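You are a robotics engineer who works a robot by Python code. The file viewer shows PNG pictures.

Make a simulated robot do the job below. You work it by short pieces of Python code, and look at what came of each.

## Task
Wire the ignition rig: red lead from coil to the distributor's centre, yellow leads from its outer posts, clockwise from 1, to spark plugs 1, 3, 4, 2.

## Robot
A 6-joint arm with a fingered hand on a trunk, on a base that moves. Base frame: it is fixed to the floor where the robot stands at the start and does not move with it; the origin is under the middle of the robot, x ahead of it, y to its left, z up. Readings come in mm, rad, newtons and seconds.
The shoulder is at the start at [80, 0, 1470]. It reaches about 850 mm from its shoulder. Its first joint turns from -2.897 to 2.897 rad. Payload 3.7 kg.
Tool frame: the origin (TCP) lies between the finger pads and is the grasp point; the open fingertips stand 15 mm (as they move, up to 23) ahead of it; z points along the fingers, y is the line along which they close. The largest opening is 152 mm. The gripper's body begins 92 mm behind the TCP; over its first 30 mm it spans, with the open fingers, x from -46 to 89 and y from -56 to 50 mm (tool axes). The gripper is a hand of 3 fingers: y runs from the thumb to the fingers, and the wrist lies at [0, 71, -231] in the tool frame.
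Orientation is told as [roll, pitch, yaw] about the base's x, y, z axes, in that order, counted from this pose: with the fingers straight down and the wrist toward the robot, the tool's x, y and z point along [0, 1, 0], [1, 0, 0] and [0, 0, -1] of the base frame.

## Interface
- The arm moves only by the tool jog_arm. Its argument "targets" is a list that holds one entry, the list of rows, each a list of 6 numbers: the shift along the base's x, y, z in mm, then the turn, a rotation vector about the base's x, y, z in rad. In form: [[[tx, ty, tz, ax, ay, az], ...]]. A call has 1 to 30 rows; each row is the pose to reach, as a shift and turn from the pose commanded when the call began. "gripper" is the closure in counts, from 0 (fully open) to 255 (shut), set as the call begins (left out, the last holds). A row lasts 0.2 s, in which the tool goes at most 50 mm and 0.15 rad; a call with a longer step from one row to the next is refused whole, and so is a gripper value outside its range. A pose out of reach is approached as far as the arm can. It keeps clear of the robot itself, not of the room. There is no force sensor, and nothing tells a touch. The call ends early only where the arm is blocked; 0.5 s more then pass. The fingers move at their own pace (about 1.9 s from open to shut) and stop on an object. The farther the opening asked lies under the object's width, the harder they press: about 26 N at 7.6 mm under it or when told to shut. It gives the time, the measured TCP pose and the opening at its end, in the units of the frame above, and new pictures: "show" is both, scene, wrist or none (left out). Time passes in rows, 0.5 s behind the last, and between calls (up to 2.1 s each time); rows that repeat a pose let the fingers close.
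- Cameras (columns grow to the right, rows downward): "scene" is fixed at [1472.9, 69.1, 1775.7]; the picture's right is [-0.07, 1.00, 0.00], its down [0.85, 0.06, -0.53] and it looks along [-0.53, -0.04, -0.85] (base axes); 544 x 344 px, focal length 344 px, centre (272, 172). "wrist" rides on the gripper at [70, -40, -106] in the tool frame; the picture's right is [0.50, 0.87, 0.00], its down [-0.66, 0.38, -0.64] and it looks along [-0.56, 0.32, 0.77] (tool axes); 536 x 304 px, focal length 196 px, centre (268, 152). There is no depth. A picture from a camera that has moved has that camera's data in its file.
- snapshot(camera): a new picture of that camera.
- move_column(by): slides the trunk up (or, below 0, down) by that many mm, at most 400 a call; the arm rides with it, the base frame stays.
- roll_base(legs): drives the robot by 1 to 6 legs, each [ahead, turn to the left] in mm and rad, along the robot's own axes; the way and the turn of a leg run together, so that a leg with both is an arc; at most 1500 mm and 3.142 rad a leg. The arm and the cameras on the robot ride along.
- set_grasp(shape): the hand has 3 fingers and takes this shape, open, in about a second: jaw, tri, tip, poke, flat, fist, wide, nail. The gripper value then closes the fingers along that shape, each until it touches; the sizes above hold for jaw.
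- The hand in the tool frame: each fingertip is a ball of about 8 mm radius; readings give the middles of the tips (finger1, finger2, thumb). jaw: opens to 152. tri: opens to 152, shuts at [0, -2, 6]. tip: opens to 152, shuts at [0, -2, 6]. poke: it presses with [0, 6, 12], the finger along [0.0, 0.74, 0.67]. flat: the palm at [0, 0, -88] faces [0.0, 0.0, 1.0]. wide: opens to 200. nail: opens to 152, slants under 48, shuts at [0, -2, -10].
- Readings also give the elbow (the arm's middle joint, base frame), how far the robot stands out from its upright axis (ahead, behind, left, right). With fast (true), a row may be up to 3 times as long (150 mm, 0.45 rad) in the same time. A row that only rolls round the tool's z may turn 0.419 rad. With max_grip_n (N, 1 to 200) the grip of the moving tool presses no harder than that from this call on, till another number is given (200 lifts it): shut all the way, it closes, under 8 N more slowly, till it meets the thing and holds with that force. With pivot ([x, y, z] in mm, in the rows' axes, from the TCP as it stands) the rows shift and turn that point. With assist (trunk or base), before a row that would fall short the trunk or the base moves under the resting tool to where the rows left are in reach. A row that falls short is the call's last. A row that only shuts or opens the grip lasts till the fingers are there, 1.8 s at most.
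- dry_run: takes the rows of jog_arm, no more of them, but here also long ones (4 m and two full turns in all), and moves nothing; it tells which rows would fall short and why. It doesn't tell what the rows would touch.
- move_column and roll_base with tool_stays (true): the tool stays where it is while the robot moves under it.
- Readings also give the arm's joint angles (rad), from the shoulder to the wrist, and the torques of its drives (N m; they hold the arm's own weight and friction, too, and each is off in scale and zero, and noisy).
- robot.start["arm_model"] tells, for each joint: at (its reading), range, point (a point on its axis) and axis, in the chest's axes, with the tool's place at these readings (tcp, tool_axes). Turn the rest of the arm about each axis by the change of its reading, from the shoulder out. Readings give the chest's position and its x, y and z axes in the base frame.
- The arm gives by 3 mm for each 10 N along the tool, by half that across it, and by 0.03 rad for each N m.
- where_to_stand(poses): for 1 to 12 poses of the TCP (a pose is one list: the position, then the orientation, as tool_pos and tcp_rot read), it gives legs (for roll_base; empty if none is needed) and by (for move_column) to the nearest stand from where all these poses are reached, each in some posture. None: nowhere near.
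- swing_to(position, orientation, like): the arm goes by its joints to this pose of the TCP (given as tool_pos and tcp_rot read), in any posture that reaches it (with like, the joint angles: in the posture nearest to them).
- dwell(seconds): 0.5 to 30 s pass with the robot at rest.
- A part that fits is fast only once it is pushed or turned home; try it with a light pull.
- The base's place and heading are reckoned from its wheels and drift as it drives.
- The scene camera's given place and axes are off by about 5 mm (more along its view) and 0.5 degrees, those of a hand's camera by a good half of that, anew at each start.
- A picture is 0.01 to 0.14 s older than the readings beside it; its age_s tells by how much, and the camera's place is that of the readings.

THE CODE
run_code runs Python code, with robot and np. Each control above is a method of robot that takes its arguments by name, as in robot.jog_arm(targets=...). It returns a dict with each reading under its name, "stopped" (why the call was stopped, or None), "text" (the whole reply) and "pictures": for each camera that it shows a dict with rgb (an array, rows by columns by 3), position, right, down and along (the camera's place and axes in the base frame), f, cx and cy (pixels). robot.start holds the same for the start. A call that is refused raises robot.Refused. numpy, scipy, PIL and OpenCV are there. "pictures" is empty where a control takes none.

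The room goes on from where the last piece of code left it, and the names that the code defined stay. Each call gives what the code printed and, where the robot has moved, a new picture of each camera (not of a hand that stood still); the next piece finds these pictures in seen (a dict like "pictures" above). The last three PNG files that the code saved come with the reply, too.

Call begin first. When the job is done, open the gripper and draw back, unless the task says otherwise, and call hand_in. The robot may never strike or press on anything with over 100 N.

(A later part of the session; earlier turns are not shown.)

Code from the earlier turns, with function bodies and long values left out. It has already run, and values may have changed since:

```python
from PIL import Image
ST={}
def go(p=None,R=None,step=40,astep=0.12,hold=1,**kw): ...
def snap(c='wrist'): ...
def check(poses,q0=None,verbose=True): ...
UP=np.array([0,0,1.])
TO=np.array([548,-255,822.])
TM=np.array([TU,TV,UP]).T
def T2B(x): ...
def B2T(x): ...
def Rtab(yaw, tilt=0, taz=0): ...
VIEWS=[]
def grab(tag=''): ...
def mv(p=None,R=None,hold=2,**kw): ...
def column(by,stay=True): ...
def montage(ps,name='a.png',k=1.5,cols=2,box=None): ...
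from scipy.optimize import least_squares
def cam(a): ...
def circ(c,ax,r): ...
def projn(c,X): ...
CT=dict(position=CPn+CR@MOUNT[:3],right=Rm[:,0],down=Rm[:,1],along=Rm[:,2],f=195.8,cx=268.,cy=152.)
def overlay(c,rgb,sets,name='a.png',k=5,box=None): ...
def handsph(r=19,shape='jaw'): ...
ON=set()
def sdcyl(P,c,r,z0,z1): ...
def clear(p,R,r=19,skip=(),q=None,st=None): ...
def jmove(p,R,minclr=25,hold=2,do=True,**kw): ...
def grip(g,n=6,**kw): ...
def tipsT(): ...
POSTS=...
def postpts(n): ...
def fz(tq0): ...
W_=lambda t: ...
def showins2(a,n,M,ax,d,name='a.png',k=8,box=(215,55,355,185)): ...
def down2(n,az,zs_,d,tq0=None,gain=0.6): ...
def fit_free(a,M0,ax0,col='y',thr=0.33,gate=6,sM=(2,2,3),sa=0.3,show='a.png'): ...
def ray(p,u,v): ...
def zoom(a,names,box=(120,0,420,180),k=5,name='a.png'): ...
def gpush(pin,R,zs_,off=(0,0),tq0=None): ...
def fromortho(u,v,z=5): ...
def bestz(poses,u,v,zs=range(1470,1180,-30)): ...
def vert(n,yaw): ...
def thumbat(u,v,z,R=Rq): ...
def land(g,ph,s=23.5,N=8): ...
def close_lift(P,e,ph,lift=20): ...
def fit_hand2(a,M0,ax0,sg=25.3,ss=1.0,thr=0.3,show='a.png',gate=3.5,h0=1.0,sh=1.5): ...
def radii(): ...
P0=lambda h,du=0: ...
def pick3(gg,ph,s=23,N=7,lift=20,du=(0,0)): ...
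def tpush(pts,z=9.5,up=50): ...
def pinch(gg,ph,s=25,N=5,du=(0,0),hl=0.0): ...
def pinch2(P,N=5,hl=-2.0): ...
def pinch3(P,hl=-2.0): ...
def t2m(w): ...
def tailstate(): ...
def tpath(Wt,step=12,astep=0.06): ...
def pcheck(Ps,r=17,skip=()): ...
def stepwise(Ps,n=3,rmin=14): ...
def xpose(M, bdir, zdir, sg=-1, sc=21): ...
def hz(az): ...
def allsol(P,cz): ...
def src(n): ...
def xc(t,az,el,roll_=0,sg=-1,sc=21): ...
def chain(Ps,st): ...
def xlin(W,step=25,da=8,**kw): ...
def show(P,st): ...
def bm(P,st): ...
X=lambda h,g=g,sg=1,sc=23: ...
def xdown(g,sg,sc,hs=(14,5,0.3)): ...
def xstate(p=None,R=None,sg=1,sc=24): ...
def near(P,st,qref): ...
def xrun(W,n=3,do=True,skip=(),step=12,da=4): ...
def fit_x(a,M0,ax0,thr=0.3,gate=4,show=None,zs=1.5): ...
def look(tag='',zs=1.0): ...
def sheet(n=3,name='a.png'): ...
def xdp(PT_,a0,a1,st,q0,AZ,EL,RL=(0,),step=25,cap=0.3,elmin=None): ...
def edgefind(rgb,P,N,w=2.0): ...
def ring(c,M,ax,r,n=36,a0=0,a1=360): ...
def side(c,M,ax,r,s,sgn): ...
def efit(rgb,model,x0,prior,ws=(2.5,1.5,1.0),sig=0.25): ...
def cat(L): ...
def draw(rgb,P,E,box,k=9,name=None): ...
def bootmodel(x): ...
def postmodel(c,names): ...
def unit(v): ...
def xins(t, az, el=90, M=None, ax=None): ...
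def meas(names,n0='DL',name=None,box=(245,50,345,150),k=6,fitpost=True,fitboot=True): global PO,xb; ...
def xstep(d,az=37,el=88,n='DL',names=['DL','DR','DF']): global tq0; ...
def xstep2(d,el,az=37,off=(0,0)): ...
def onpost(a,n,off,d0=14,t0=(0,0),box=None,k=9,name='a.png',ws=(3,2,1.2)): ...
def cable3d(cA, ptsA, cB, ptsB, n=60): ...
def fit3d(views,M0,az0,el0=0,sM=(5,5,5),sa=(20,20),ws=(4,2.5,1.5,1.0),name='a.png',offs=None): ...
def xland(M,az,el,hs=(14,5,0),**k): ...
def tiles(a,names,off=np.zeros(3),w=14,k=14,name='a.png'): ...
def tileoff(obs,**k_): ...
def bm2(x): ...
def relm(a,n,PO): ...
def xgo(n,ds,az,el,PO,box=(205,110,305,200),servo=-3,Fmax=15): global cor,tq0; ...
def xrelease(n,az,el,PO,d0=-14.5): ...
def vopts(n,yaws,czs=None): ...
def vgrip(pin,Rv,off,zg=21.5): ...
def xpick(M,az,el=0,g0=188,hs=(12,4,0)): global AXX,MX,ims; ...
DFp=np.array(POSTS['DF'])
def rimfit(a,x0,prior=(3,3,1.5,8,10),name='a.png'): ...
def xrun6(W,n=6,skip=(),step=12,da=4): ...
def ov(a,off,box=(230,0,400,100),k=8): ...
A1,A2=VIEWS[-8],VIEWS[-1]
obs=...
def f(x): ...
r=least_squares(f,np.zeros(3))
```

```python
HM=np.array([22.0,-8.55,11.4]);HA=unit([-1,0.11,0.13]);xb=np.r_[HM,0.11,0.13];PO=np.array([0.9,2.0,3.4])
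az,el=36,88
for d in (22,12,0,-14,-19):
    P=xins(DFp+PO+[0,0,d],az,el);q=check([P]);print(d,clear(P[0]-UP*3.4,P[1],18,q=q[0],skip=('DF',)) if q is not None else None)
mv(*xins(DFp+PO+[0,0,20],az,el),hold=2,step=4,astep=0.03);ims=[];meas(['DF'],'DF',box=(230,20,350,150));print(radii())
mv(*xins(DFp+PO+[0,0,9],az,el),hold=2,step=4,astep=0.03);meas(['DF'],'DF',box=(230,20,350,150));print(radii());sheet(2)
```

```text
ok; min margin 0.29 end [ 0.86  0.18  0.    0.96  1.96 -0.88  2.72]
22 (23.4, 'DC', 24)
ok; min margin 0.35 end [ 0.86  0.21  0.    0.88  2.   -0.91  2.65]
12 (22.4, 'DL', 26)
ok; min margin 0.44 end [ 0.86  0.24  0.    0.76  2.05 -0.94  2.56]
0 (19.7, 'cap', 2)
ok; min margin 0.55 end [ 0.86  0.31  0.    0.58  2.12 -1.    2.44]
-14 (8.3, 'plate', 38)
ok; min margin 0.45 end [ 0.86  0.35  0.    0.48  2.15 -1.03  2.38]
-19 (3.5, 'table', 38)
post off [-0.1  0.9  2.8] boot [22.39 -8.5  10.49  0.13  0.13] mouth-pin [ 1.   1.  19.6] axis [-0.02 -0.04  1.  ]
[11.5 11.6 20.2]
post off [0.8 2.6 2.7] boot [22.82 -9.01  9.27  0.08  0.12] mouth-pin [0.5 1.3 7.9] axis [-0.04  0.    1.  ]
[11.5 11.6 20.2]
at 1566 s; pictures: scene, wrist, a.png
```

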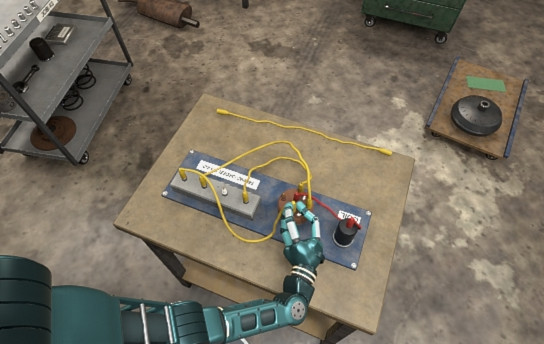

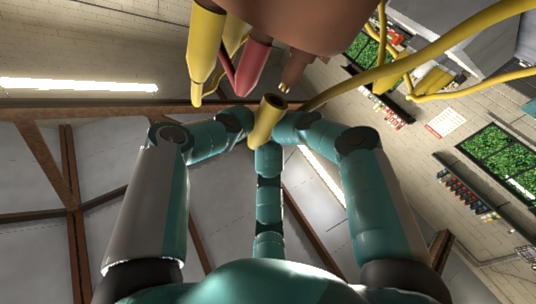

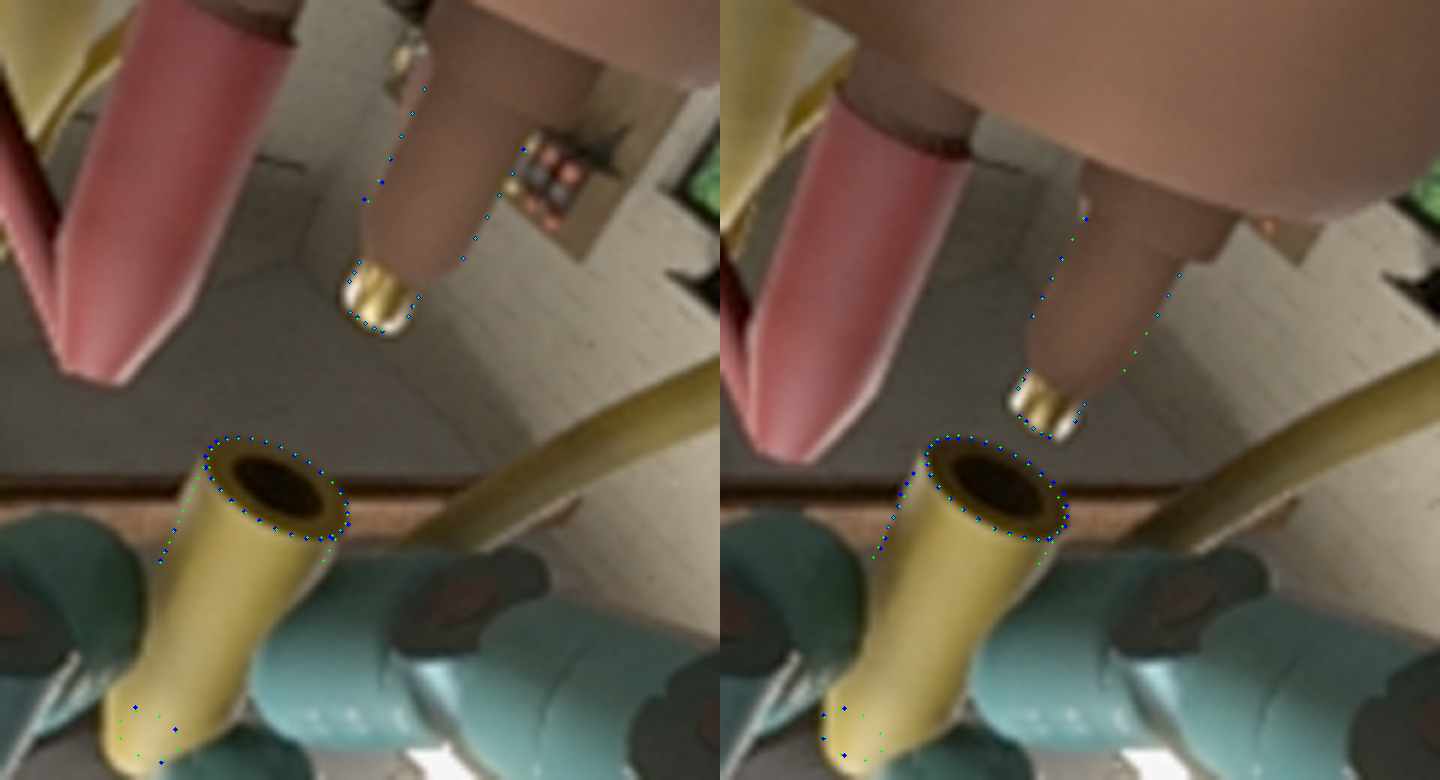

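```python
HM=np.array([22.4,-8.7,10.3]);HA=unit([-1,0.11,0.125]);PO=np.array([0.7,2.0,2.9]);cor=np.zeros(3);tq0=None
xgo('DF',[6,3,1,-1,-3,-5],az,el,PO,box=(245,50,345,150),servo=0)
```

```text
d 6 rel [-1.4  0.2  5.9] err [-1.4  0.8 -0.8] F [0. 0. 0.] [11.5 11.6 21.4]
d 3 rel [0.  0.7 3. ] err [-1.4  0.9 -0.2] F [-0.5 -0.2 -0.2] [11.5 11.6 21.4]
d 1 rel [ 0.2 -0.8  1.2] err [-0.6 -0.4 -0.1] F [-0.5 -0.1 -0.1] [11.5 11.6 21.4]
d -1 rel [ 0.3  0.4 -0.6] err [0.1 0.6 0.3] F [-0.8 -0.4  1.4] [11.5 11.6 21.4]
d -3 rel [-0.3 -0.2 -2.7] err [-1.2  0.2  0.7] F [-0.4 -0.6  0.3] [11.5 11.7 19.8]
d -5 rel [ 0.5 -0.5 -3.5] err [ 0.4 -0.6  1. ] F [ 0.  -0.3  0.5] [11.5 11.7 19.8]
at 1571 s; pictures: scene, wrist, a.png
```

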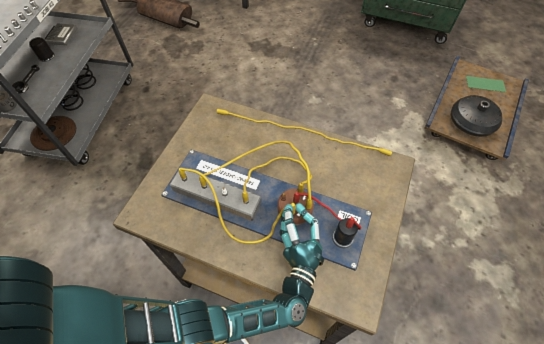

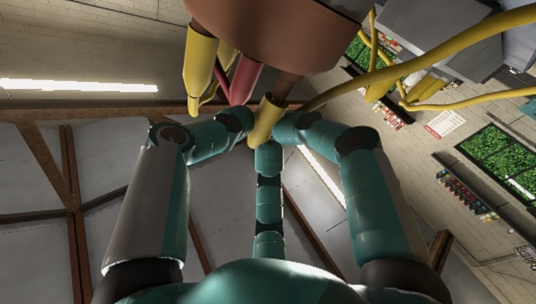

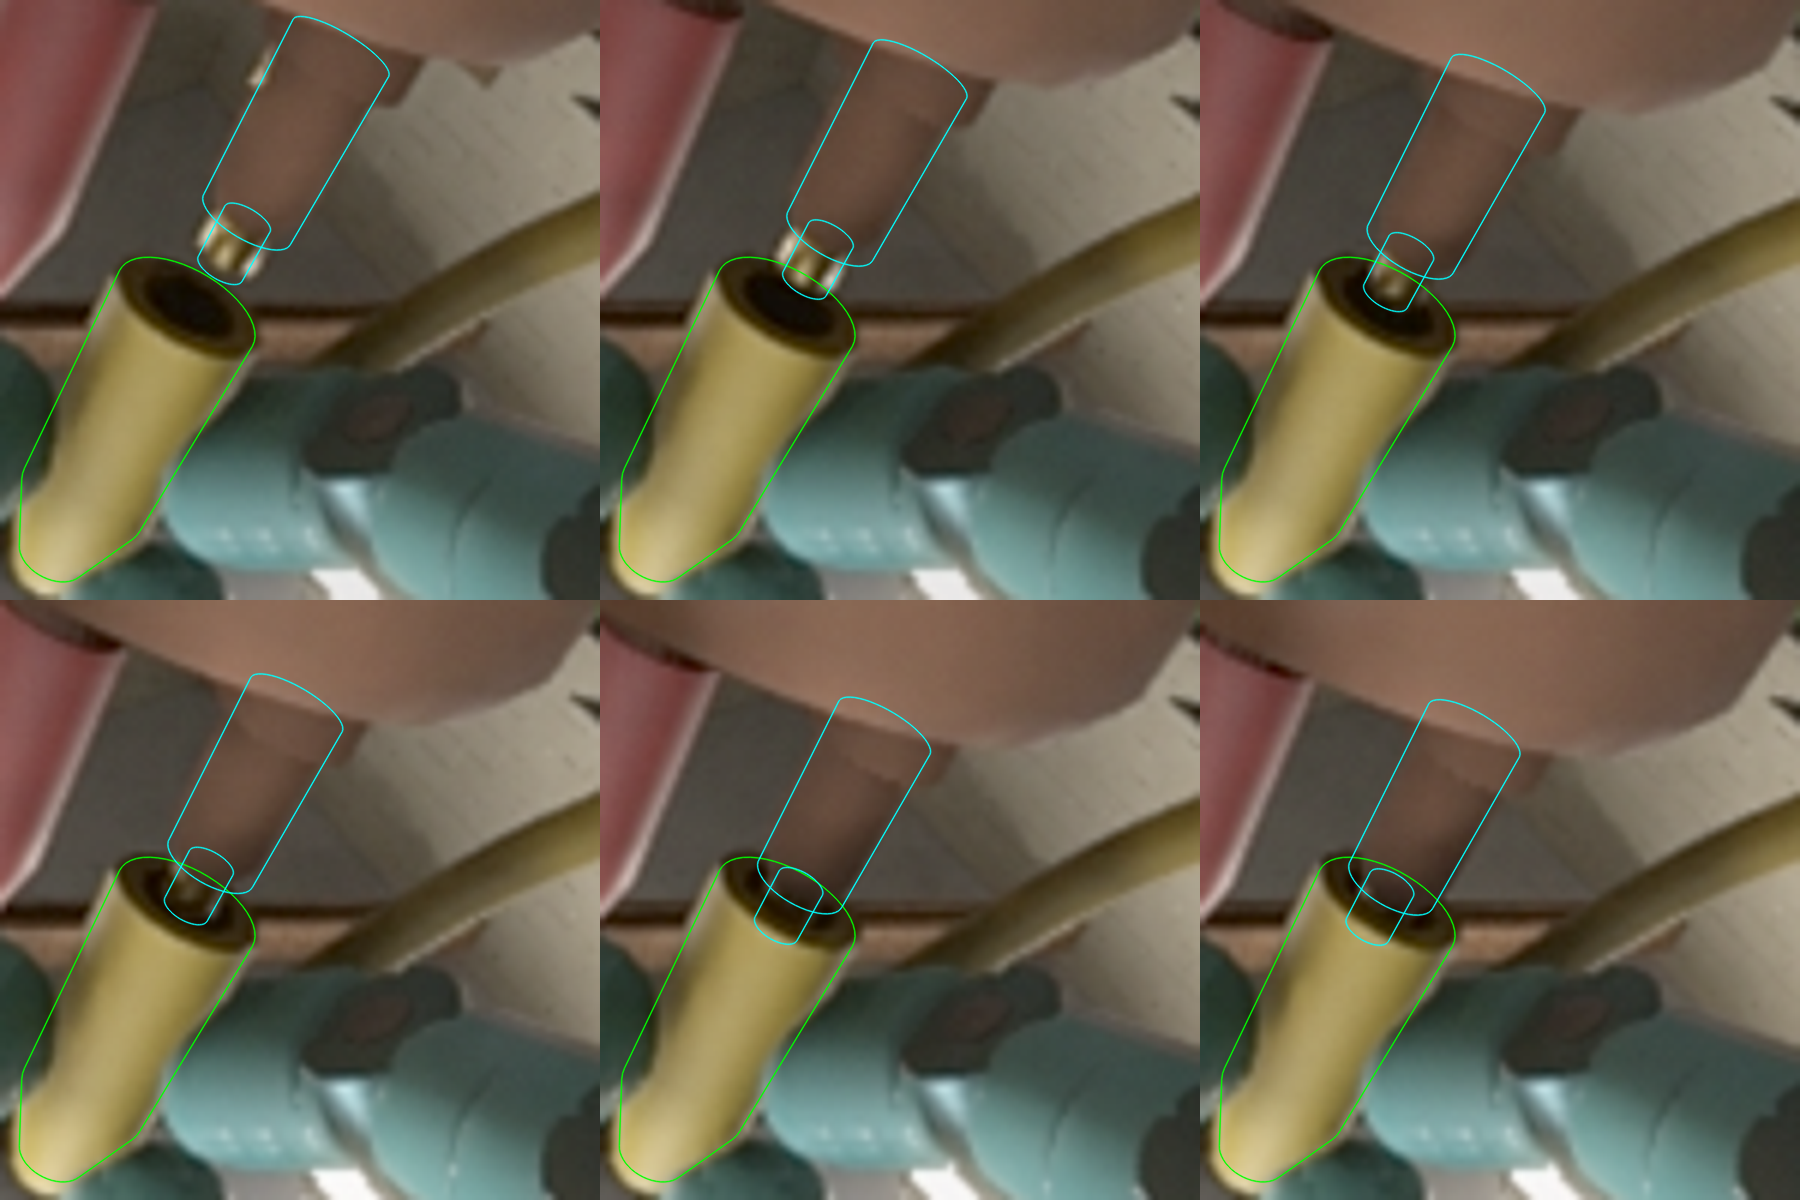

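```python
xgo('DF',[-7,-9,-11,-13,-15,-17],az,el,PO,box=(245,50,345,150),servo=0,Fmax=11)
```

```text
d -7 rel [-0.1  0.  -6.4] err [-0.1  0.4  0.3] F [-0.8 -0.9  2.3] [11.6 11.7 19.8]
d -9 rel [-0.2  0.2 -7.4] err [-0.1  0.9  1.3] F [ 0.5 -1.4  2. ] [11.6  9.8 20.9]
d -11 rel [ 0.7  0.5 -9.6] err [0.2 0.4 1.2] F [ 0.8 -1.1  3.4] [11.6  9.8 20.9]
d -13 rel [-1.  -0.8 -9.7] err [-1.6 -1.2  2.9] F [ 0.1 -2.4  4.9] [11.6  9.8 20.9]
d -15 rel [ -1.2  -0.4 -13.2] err [-1.8 -0.   1.6] F [-0.  -2.5  3.3] [11.6  9.8 20.9]
d -17 rel [ -1.1  -0.4 -14.6] err [-1.2  0.1  2.5] F [-0.2 -2.3  4.9] [11.6  9.8 20.9]
at 1575 s; pictures: scene, wrist, a.png
```

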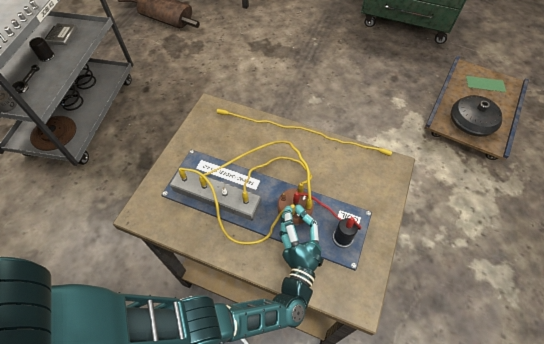

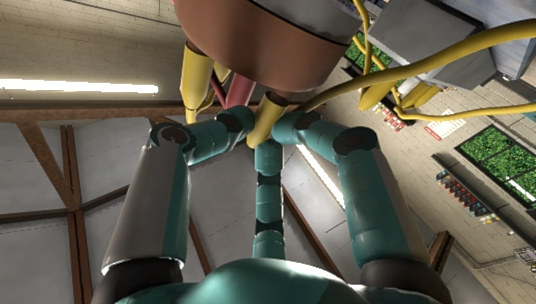

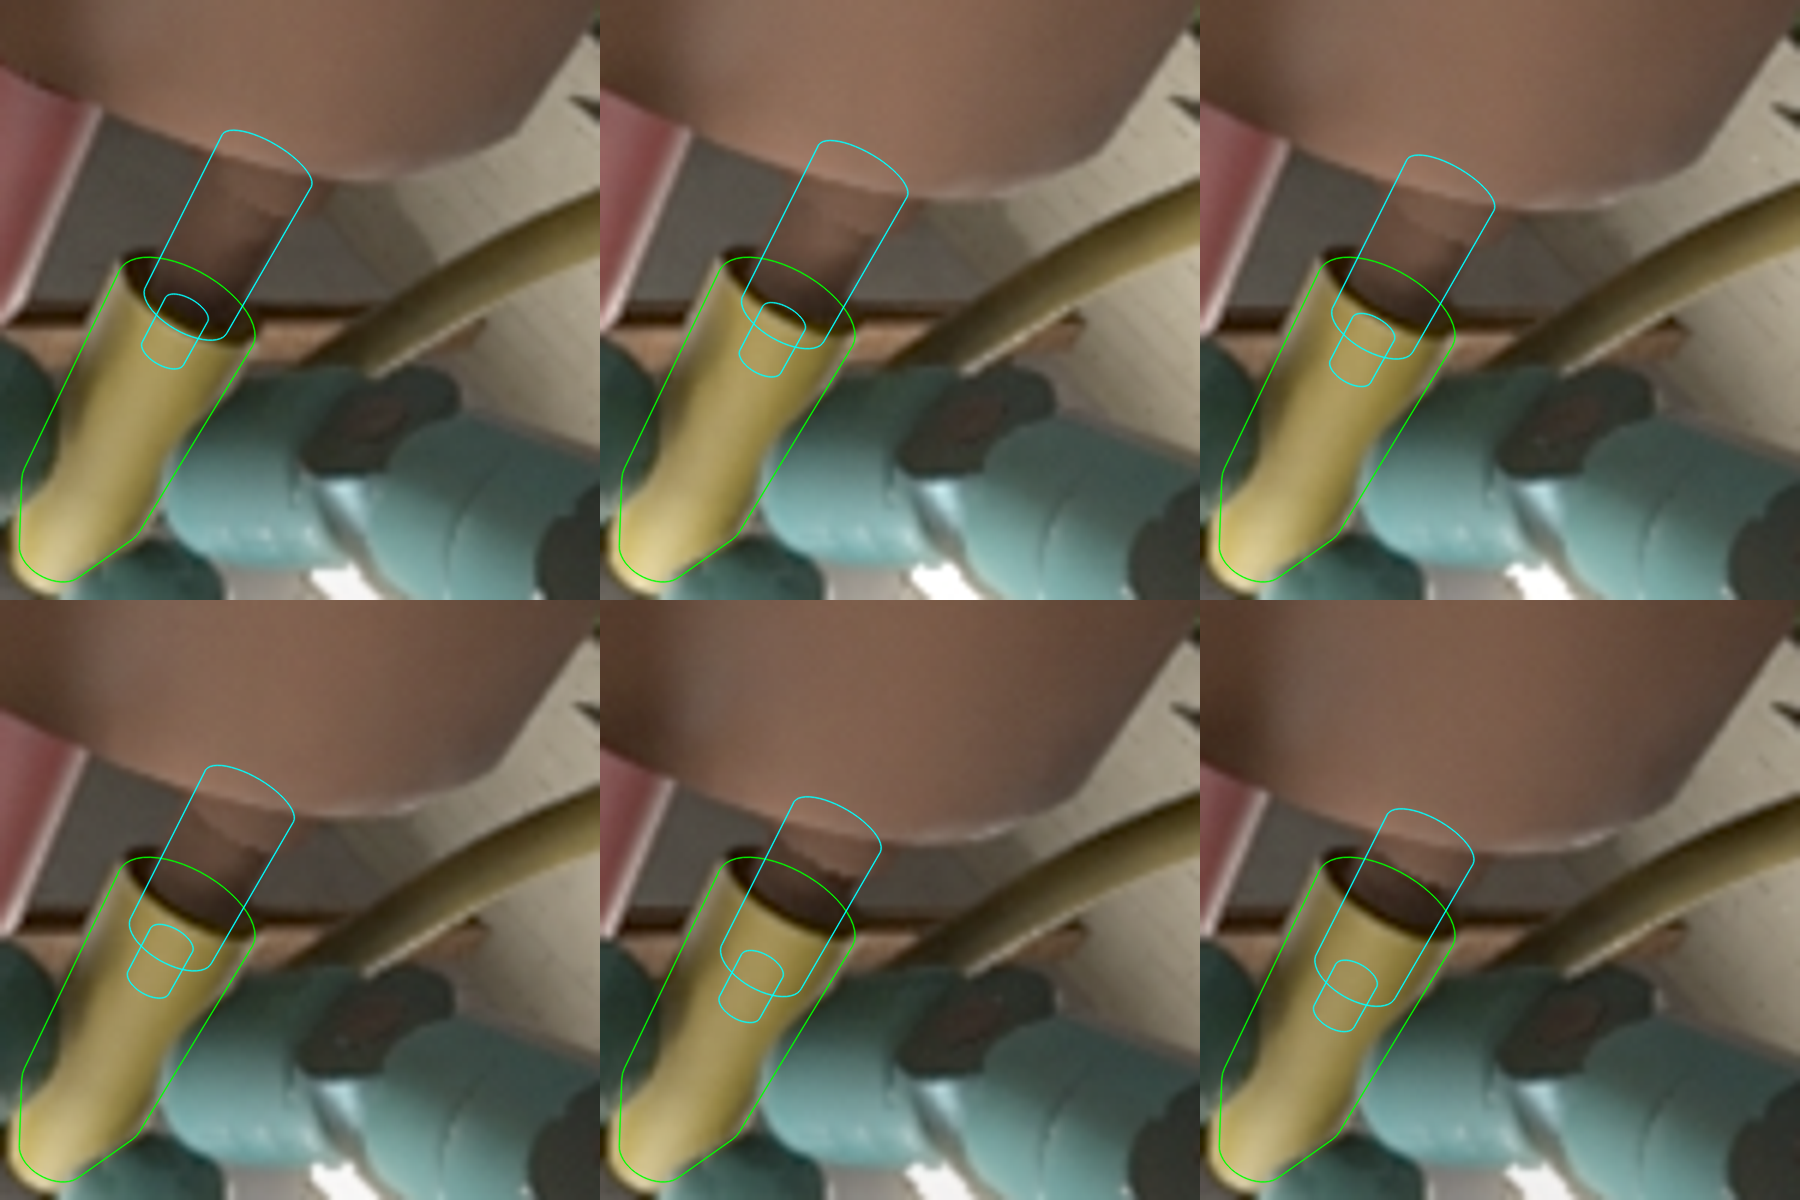

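```python
xgo('DF',[-19,-21],az,el,PO,box=(245,50,345,150),servo=0,Fmax=11);print(clear(ST['p']-UP*3,ST['R'],18,q=ST['q'],skip=('DF',)),ST['r']['fingertips'])
```

```text
d -19 rel [ -0.3  -0.7 -15.1] err [-0.7 -0.5  3.6] F [ 0.2 -2.5  6.9] [11.6  9.8 20.9]
d -21 rel [  0.5  -0.9 -15. ] err [ 0.3 -0.2  5.3] F [-0.2 -1.9  8.6] [ 9.9  9.8 20.9]
(7.4, 'plate', 38) [[9.0, 4.2, 4.8], [-8.7, 4.5, 3.8], [0.1, -20.9, 8.3]]
at 1577 s; pictures: scene, wrist, a.png
```

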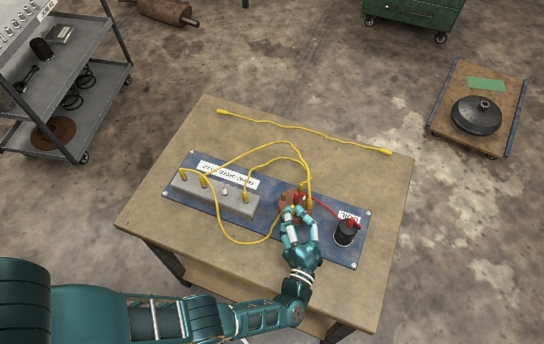

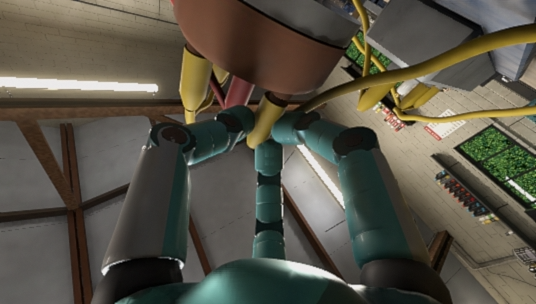

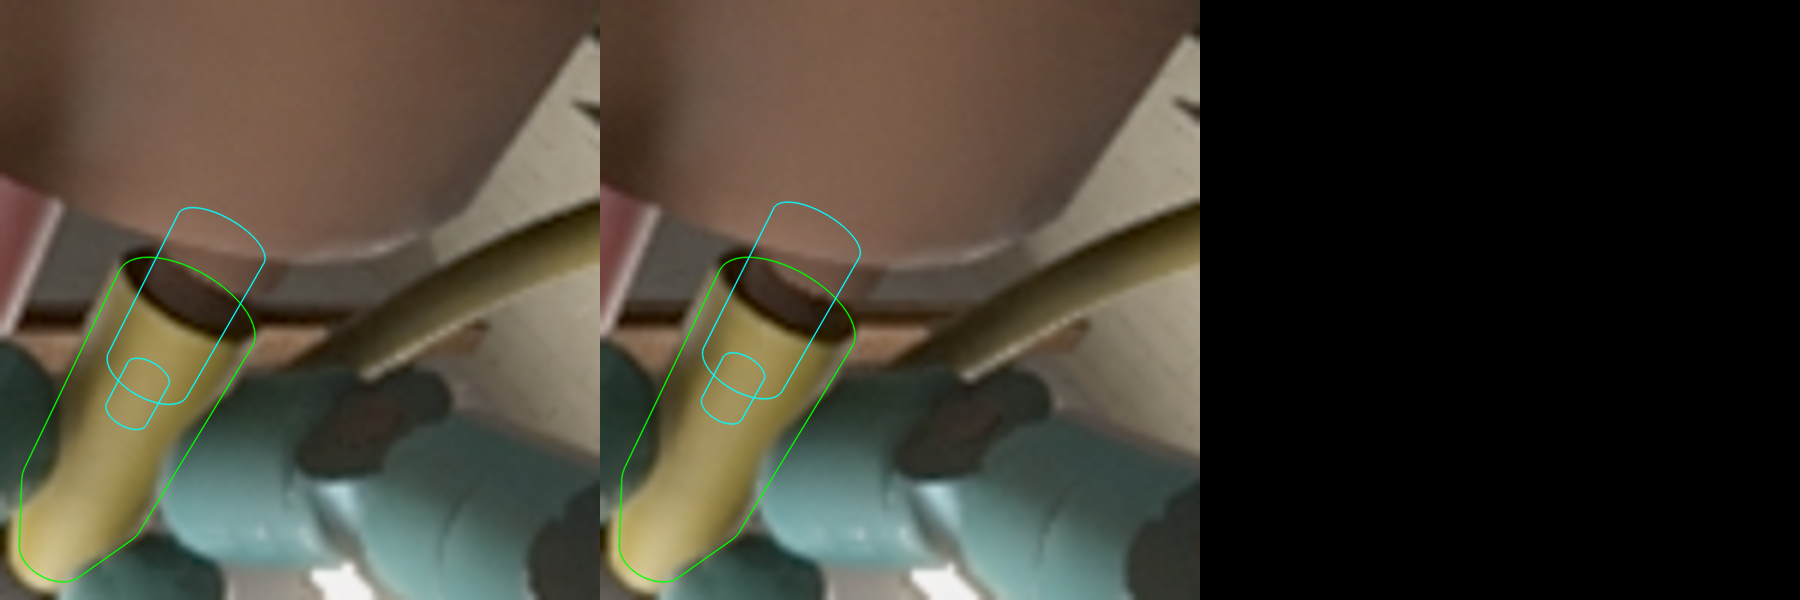

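```python
xrelease('DF',az,el,PO,d0=-17)
```

```text
[-2.08 -3.04  4.64]
[19.7 20.  19.8]
[25.6 23.4 24.2]
at 1585 s; pictures: scene, wrist, a.png
```

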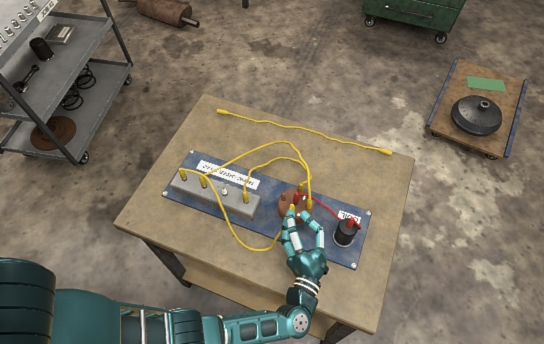

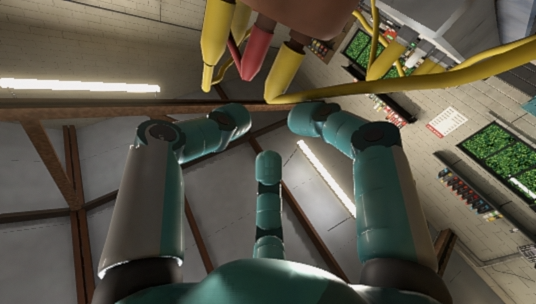

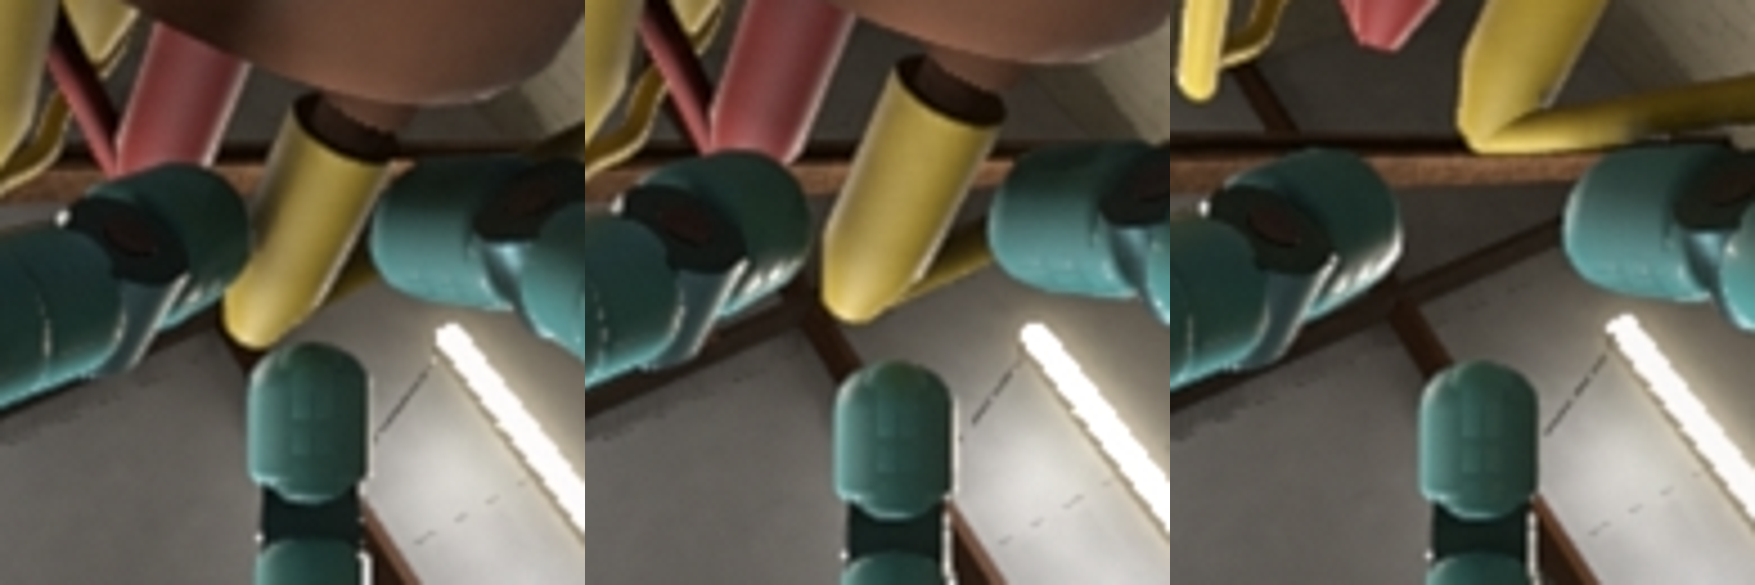

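```python
ON.add('DF')
mv(ST['cp']+UP*45+TM@hz(36)*12,step=8,hold=0)
column(55,stay=False);print(ST['chest'],ST['q'].round(2),B2T(ST['p']).round())
vopts('DF',[60,70,80,180,190,200,-40,-50,-60],[1480,1540,1600])
s=snap('scene') if False else None
```

```text
[1475.9 -217.8 1477.1] [ 0.98  0.11  0.    1.22  1.75 -0.94  2.98] [435. 517. 236.]
yaw 60 (-3.3, 'DL', 16) [(1480, []), (1540, []), (1600, [])]
yaw 70 (4.8, 'DL', 2) [(1480, [(np.float64(0.57), [0.7, -1.4, 1.7]), (np.float64(0.34), [0.7, -1.7, 1.9])]), (1540, [(np.float64(0.61), [0.7, -1.2, 1.5]), (np.float64(0.51), [0.7, -1.5, 1.8])]), (1600, [(np.float64(0.72), [0.7, -1.3, 1.6])])]
yaw 80 (-4.5, 'DC', 14) [(1480, [(np.float64(0.52), [-0.7, -1.5, -1.6]), (np.float64(0.28), [-0.7, -1.7, -1.8])]), (1540, [(np.float64(0.5), [-0.7, -1.2, -1.4]), (np.float64(0.45), [-0.7, -1.6, -1.7])]), (1600, [(np.float64(0.67), [-0.7, -1.3, -1.5])])]
yaw 180 (-15.1, 'DC', 14) [(1480, [(np.float64(0.33), [-0.6, -1.7, -1.1]), (np.float64(0.04), [-0.7, -2.0, -1.3])]), (1540, [(np.float64(0.24), [-0.6, -1.8, -1.2])]), (1600, [])]
yaw 190 (-1.6, 'DL', 4) [(1480, [(np.float64(0.33), [0.6, -1.7, 1.1]), (np.float64(0.05), [0.7, -2.0, 1.4])]), (1540, [(np.float64(0.24), [0.6, -1.8, 1.2])]), (1600, [])]
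yaw 200 (0.2, 'DL', 28) [(1480, [(np.float64(0.78), [-0.5, -1.2, -2.2]), (np.float64(0.57), [-0.5, -1.4, -2.4])]), (1540, [(np.float64(0.86), [-0.6, -1.0, -2.1]), (np.float64(0.74), [-0.5, -1.2, -2.3])]), (1600, [(np.float64(0.88), [-0.6, -1.0, -2.1])])]
yaw -40 (-11.9, 'DC', 14) [(1480, [(np.float64(0.32), [-0.6, -1.7, -1.0]), (np.float64(0.0), [-0.7, -2.0, -1.2])]), (1540, [(np.float64(0.21), [-0.6, -1.8, -1.1])]), (1600, [])]
yaw -50 (-9.8, 'DC', 26) [(1480, [(np.float64(0.66), [0.5, -1.1, 2.3]), (np.float64(0.52), [0.4, -1.4, 2.5])]), (1540, [(np.float64(0.8), [0.6, -0.9, 2.2]), (np.float64(0.62), [0.5, -1.2, 2.4])]), (1600, [(np.float64(0.75), [0.5, -1.0, 2.3])])]
yaw -60 (6.5, 'DC', 1) [(1480, []), (1540, []), (1600, [])]
at 1588 s; pictures: scene, wrist
```

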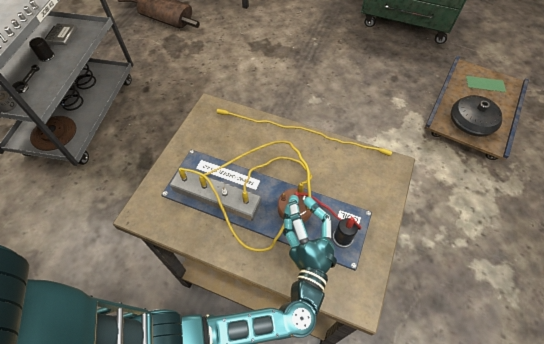

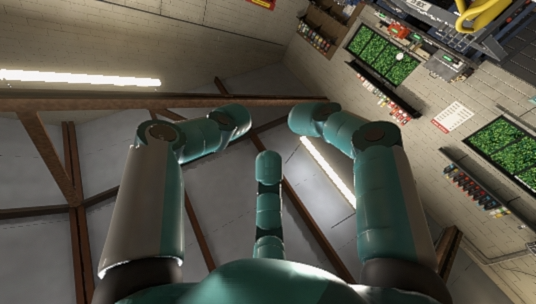

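```python
vopts('DF',np.radians([60,70,80,180,190,200,-40,-50,-60]).round(3),[1480,1540])
```

```text
yaw 1.047 (-0.2, 'DL', 4) [(1480, [(np.float64(0.5), [0.7, -1.5, 1.6]), (np.float64(0.26), [0.7, -1.7, 1.8])]), (1540, [(np.float64(0.43), [0.7, -1.2, 1.3]), (np.float64(0.43), [0.7, -1.6, 1.6])])]
yaw 1.222 (-3.1, 'DL', 4) [(1480, [(np.float64(0.42), [0.7, -1.6, 1.4]), (np.float64(0.17), [0.7, -1.8, 1.6])]), (1540, [(np.float64(0.35), [0.7, -1.7, 1.5])])]
yaw 1.396 (-3.1, 'DL', 4) [(1480, [(np.float64(0.36), [0.7, -1.6, 1.2]), (np.float64(0.09), [0.7, -1.9, 1.5])]), (1540, [(np.float64(0.28), [0.7, -1.7, 1.3])])]
yaw 3.142 (-0.2, 'DL', 16) [(1480, []), (1540, [])]
yaw 3.316 (-3.1, 'DL', 16) [(1480, []), (1540, [])]
yaw 3.491 (-3.1, 'DL', 16) [(1480, []), (1540, [])]
yaw -0.698 (-3.1, 'DL', 28) [(1480, [(np.float64(0.35), [-0.3, -1.0, -2.7]), (np.float64(0.26), [-0.3, -1.3, -2.7])]), (1540, [(np.float64(0.46), [-0.4, -0.8, -2.5]), (np.float64(0.32), [-0.3, -1.1, -2.7])])]
yaw -0.873 (-3.1, 'DL', 28) [(1480, [(np.float64(0.57), [-0.4, -1.1, -2.4]), (np.float64(0.44), [-0.4, -1.4, -2.6])]), (1540, [(np.float64(0.71), [-0.5, -0.9, -2.3]), (np.float64(0.53), [-0.4, -1.2, -2.5])])]
yaw -1.047 (-0.2, 'DL', 28) [(1480, [(np.float64(0.77), [-0.5, -1.2, -2.2]), (np.float64(0.58), [-0.5, -1.4, -2.4])]), (1540, [(np.float64(0.85), [-0.6, -1.0, -2.1]), (np.float64(0.73), [-0.5, -1.2, -2.3])])]
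at 1588 s; pictures: none, as the robot has not moved
```

```python
pin=DFp+[0.7,1.5,0];Rv=Rtab(np.radians(60))
jmove(T2B(pin+[8,0,105]),Rv,gripper=202)
mv(T2B(pin+[0,0,62]),Rv,step=8,hold=2);a=grab();c=cam(a)
sets=[(p+TM@[0.7,1.5,0],(0,255,255),True) for n in ('DF','DR') for p in postpts(n)]+[(np.vstack([circ(T2B(pin+[0,0,-15]),UP,8.15),circ(T2B(pin+[0,0,15]),UP,8.15),circ(T2B(pin+[0,0,26]),UP,4.3)]),(0,255,0),True)]
Image.fromarray(overlay(c,a['rgb'],sets,None,5,(160,0,400,180))).save('a.png');print(radii())
```

```text
jpath 22 clear (32.8, 'DF', 0) box [399. 445. 184.] [430. 504. 233.] q [ 0.5   0.54  0.    1.41  0.73 -1.84  1.83]
[24.1 23.4 24.2]
at 1594 s; pictures: scene, wrist, a.png
```

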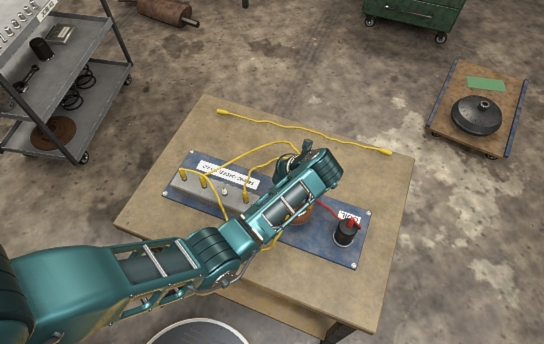

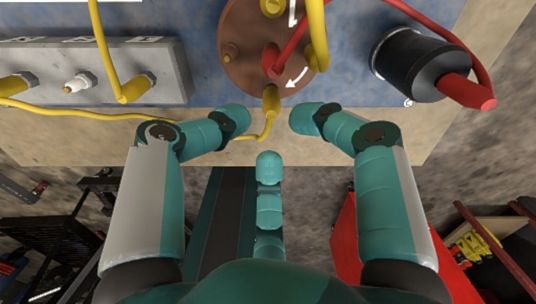

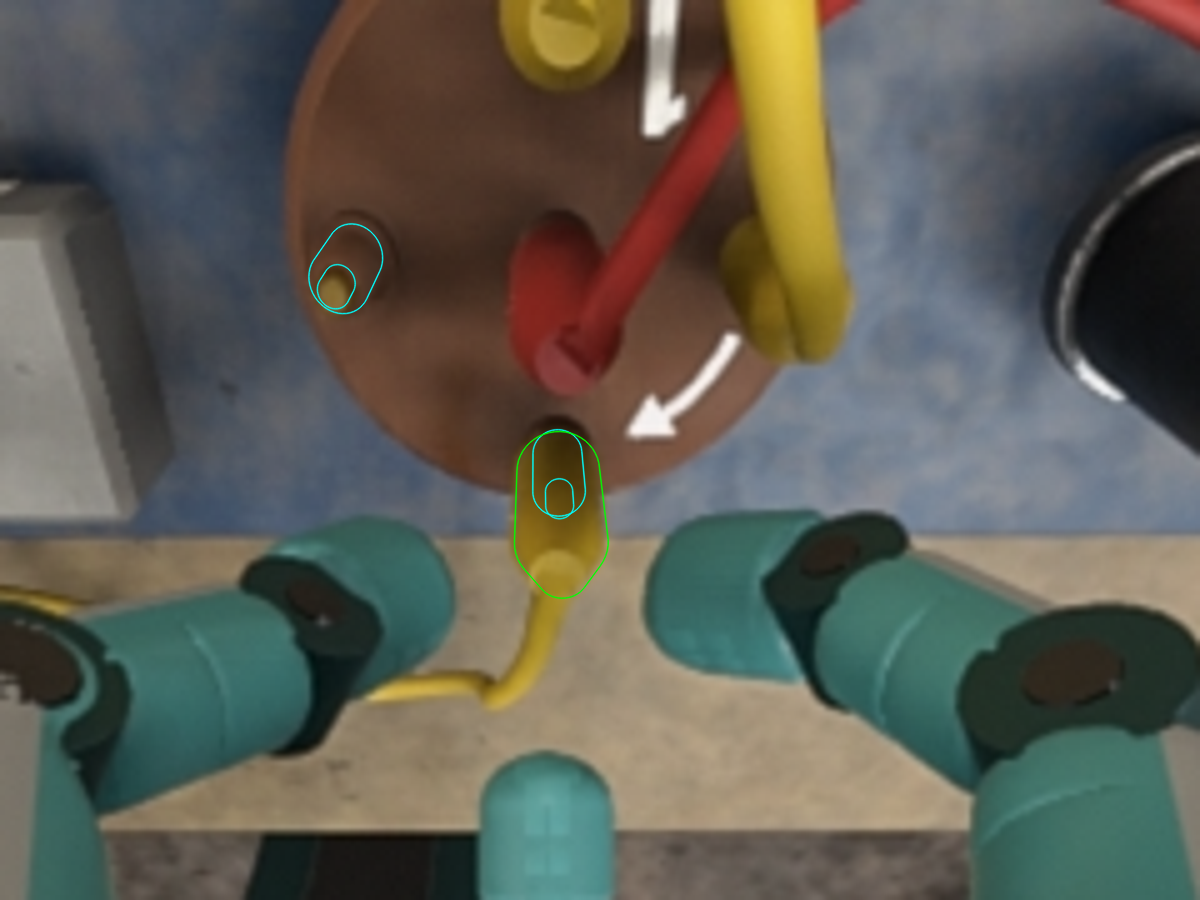

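```python
A1=a;L=[a]
for yaw in (85,35):
    mv(T2B(pin+[0,0,70]),Rtab(np.radians(yaw)),step=8,hold=2);L.append(grab())
montage(L,'a.png',5,3,(210,70,330,180))
```

```text
at 1598 s; pictures: scene, wrist, a.png
```

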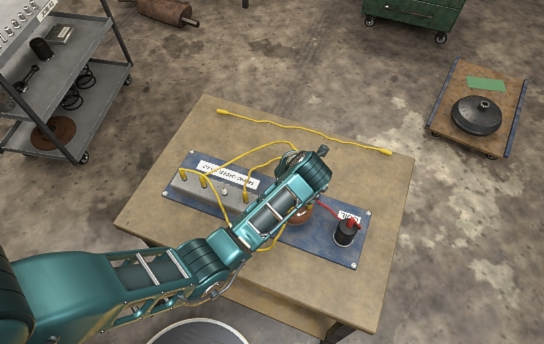

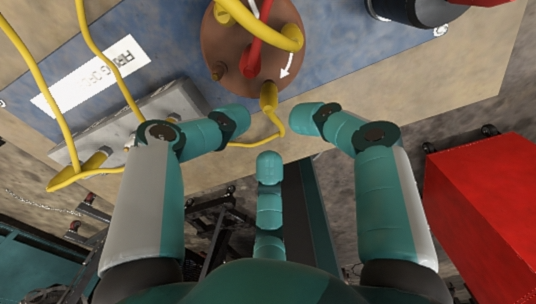

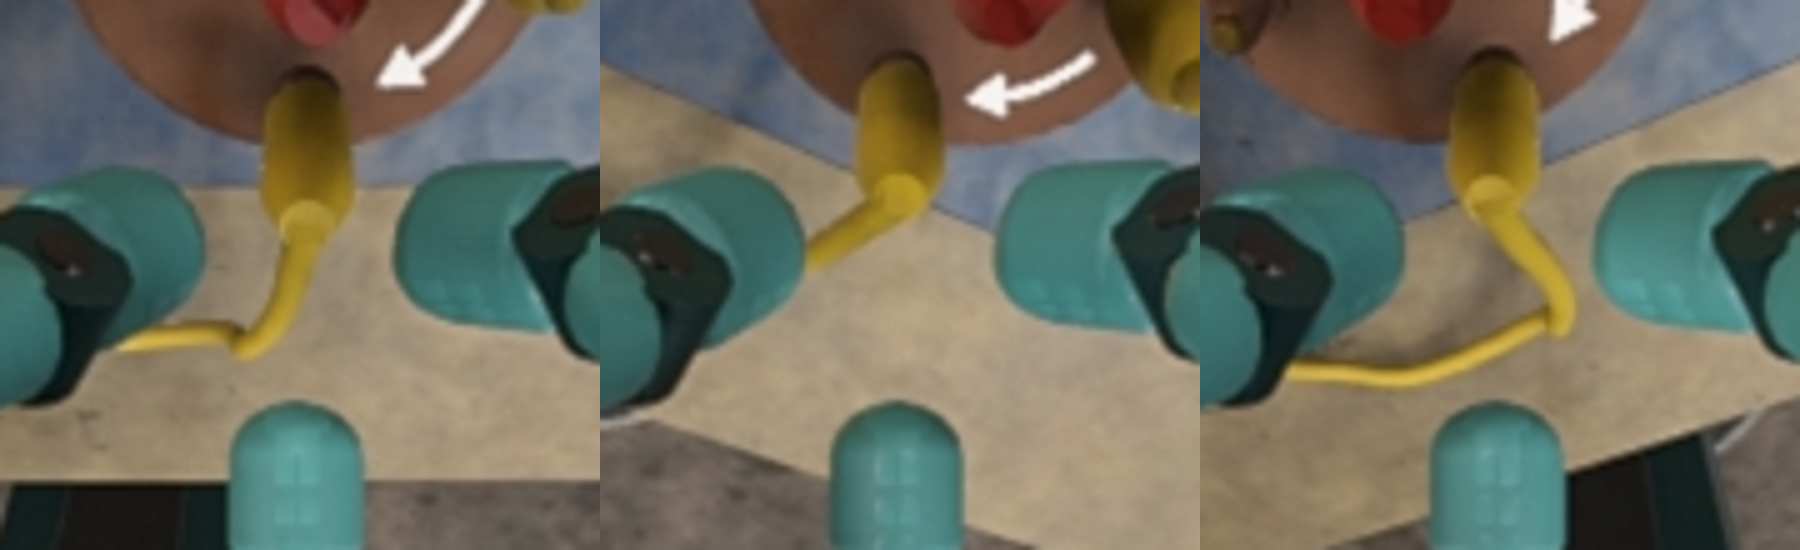

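```python
def ray(c,p):return unit(c['along']+c['right']*(p[0]-c['cx'])/c['f']+c['down']*(p[1]-c['cy'])/c['f'])
def tri(cs,ps):
    A=np.zeros((3,3));b=np.zeros(3)
    for c,p in zip(cs,ps):
        d=ray(c,p);Pm=np.eye(3)-np.outer(d,d);A+=Pm;b+=Pm@c['position']
    return B2T(np.linalg.solve(A,b))
cs=[cam(x) for x in L];o=np.array([210,70])
tl=[np.array(p)/5+o for p in ((307,222),(300,196),(290,198))];e_=[np.array(p)/5+o for p in ((285,295),(210,260),(350,275))]
print('tail',(tri(cs,tl)-pin).round(1))
N=np.array([np.cross(ray(c,p),ray(c,q)) for c,p,q in zip(cs,tl,e_)]);N/=np.linalg.norm(N,axis=1)[:,None];d=np.linalg.svd(N)[2][-1]@TM;d*=np.sign(d[0]);print(d,np.degrees(np.arctan2(d[1],d[0])),np.degrees(np.arcsin(d[2])))
def cl2(p,R,r):
    S=handsph(r);P=((p+S[:,:3]@R.T)-TO)@TM;out={}
    for n in ('DC','DL'):
        c=np.array(POSTS[n])+[0.7,1.5,0];out[n]=round(float((np.minimum(sdcyl(P,c,8.2,0,c[2]+9),sdcyl(P,c,5,0,c[2]+(20 if n=='DC' else 60)))-S[:,3]).min()),1)
    return out
for yaw,off,z,r in ((25,(3,-4),17,24),(30,(3,-4),17,24),(30,(4,-5),15,24),(40,(2,-2),15,24),(48,(0,0),15,24),(48,(0,0),5,16),(55,(0,0),5,16),(42,(0,0),5,16),(48,(0,0),12,30)):
    print(yaw,off,z,r,cl2(T2B(pin+[*off,z]),Rtab(np.radians(yaw)),r))
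```

```text
tail [-2.1 -1.3 29.9]
[ 0.75 -0.07 -0.66] -5.343085457420938 -41.3938592148992
25 (3, -4) 17 24 {'DC': 2.8, 'DL': 27.2}
30 (3, -4) 17 24 {'DC': 5.4, 'DL': 23.1}
30 (4, -5) 15 24 {'DC': 6.8, 'DL': 23.9}
40 (2, -2) 15 24 {'DC': 8.4, 'DL': 14.1}
48 (0, 0) 15 24 {'DC': 9.8, 'DL': 6.1}
48 (0, 0) 5 16 {'DC': 9.0, 'DL': 5.7}
55 (0, 0) 5 16 {'DC': 12.2, 'DL': -0.2}
42 (0, 0) 5 16 {'DC': 5.8, 'DL': 10.5}
48 (0, 0) 12 30 {'DC': 10.8, 'DL': 6.4}
at 1598 s; pictures: none, as the robot has not moved
```

```python
L=[];Ry=lambda y:Rtab(np.radians(y))
mv(T2B(pin+[1.5,-5.5,50]),Ry(28),step=8,hold=1);tq0=np.array(ST['r']['joint torques'])
for z in (36,25,15):
    mv(T2B(pin+[1.5,-5.5,z]),Ry(28),step=4,hold=1);L.append(grab());print(z,((ST['p']-ST['cp'])@TM).round(1),fz(tq0).round(1),radii())
for y,off in ((36,(0.5,-3.5)),(44,(-0.5,-2)),(50,(-1,-0.7))):
    mv(T2B(pin+[*off,15]),Ry(y),step=3,astep=0.05,hold=1);L.append(grab());print(y,((ST['p']-ST['cp'])@TM).round(1),fz(tq0).round(1),radii())
montage(L,'a.png',4,3,(200,70,340,190))
```

```text
36 [-0.5 -1.6  0.5] [0.5 0.1 0.6] [24.1 23.4 24.2]
25 [-0.9 -0.7  0.3] [0.6 0.2 0.2] [24.1 23.4 24.2]
15 [-2.1 -1.3 -0.9] [-0.   0.  -0.7] [24.1 23.4 24.2]
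36 [-0.6  0.7 -0.1] [ 0.1  0.4 -0.2] [24.1 23.4 24.2]
44 [-1.  -1.7  1.3] [-0.3  0.2 -1.2] [24.1 23.4 24.2]
50 [0.3 0.3 0.7] [ 0.2 -0.1 -1.1] [24.1 25.3 24.2]
at 1605 s; pictures: scene, wrist, a.png
```

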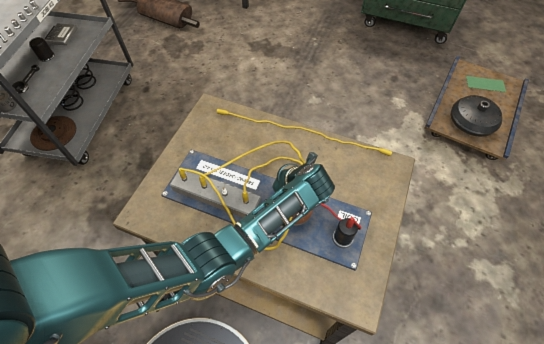

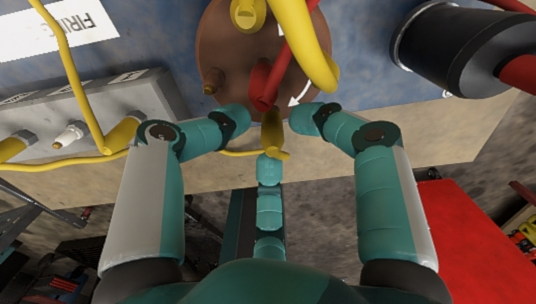

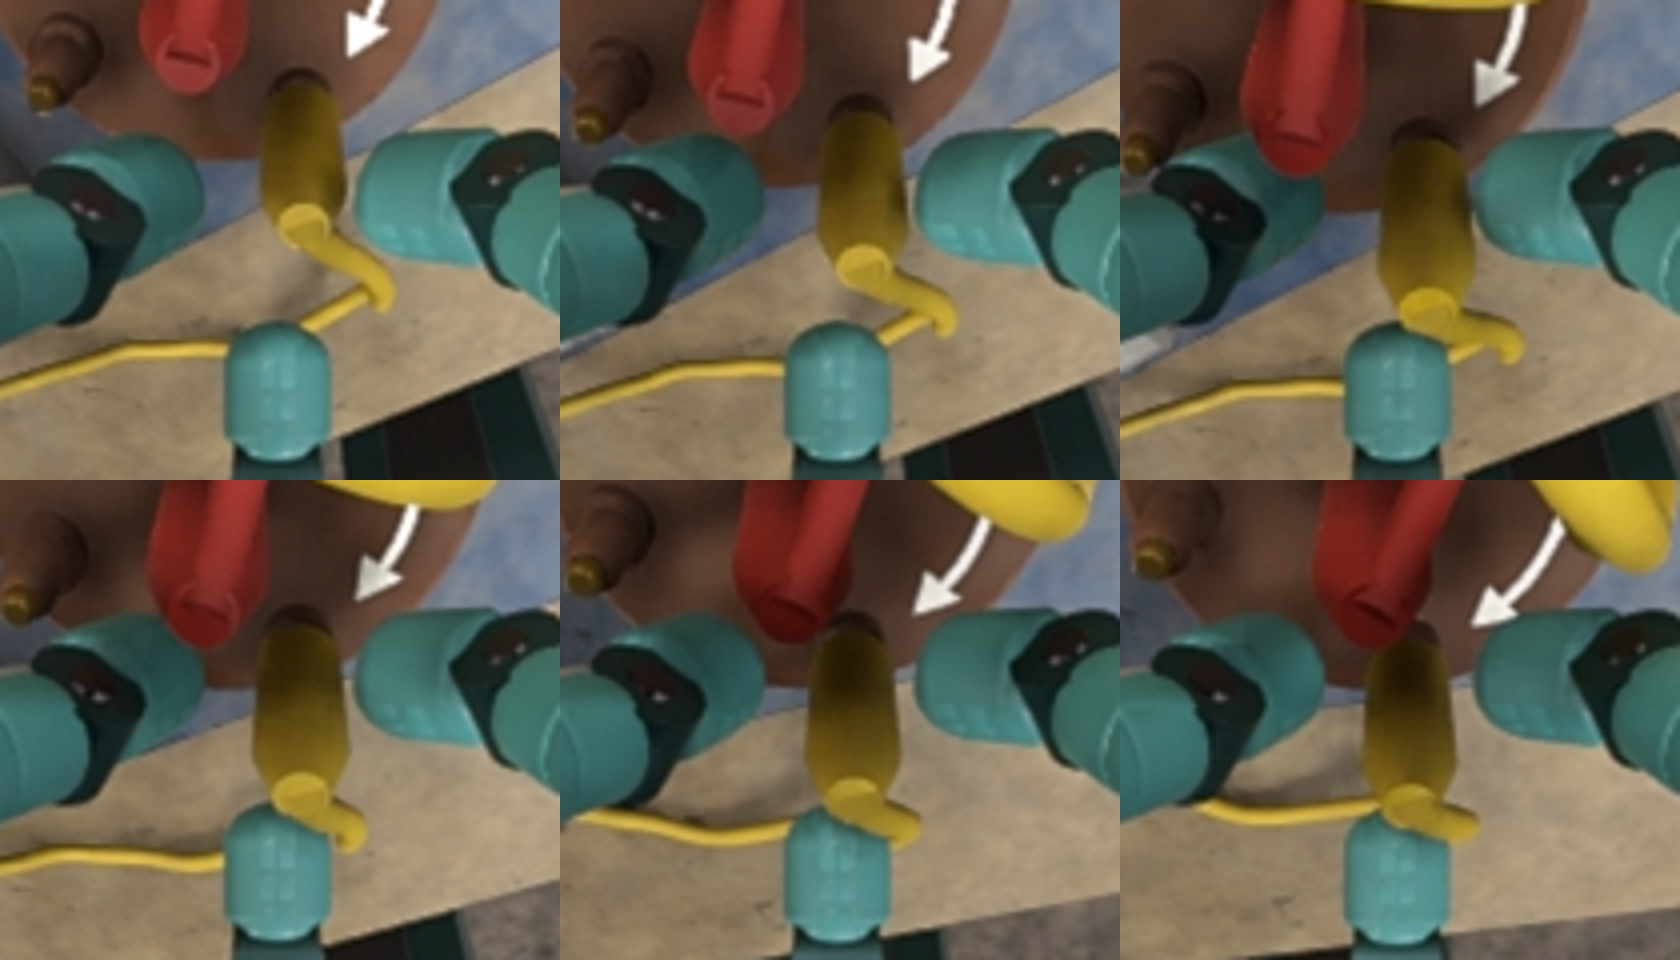

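```python
L=[];Rv=Ry(50);off=(-1,-0.7)
grip(214,2);L.append(grab());print(radii())
mv(T2B(pin+[*off,20]),Rv,step=3,hold=1);L.append(grab())
go(gripper=255,max_grip_n=8,hold=3);L.append(grab());print(radii(),(tipsT()-pin).round(1),(tipsT().mean(0)-pin).round(1),fz(tq0).round(1))
montage(L,'a.png',4,3,(200,70,340,190))
```

```text
[21.7 22.9 21.5]
[15.8 14.9 11.1] [[ -6.9  13.   13.3]
 [ 13.2  -4.8  13.5]
 [ -8.  -10.7  14.2]] [-0.6 -0.8 13.7] [-0.7  0.1 -1.6]
at 1610 s; pictures: scene, wrist, a.png
```

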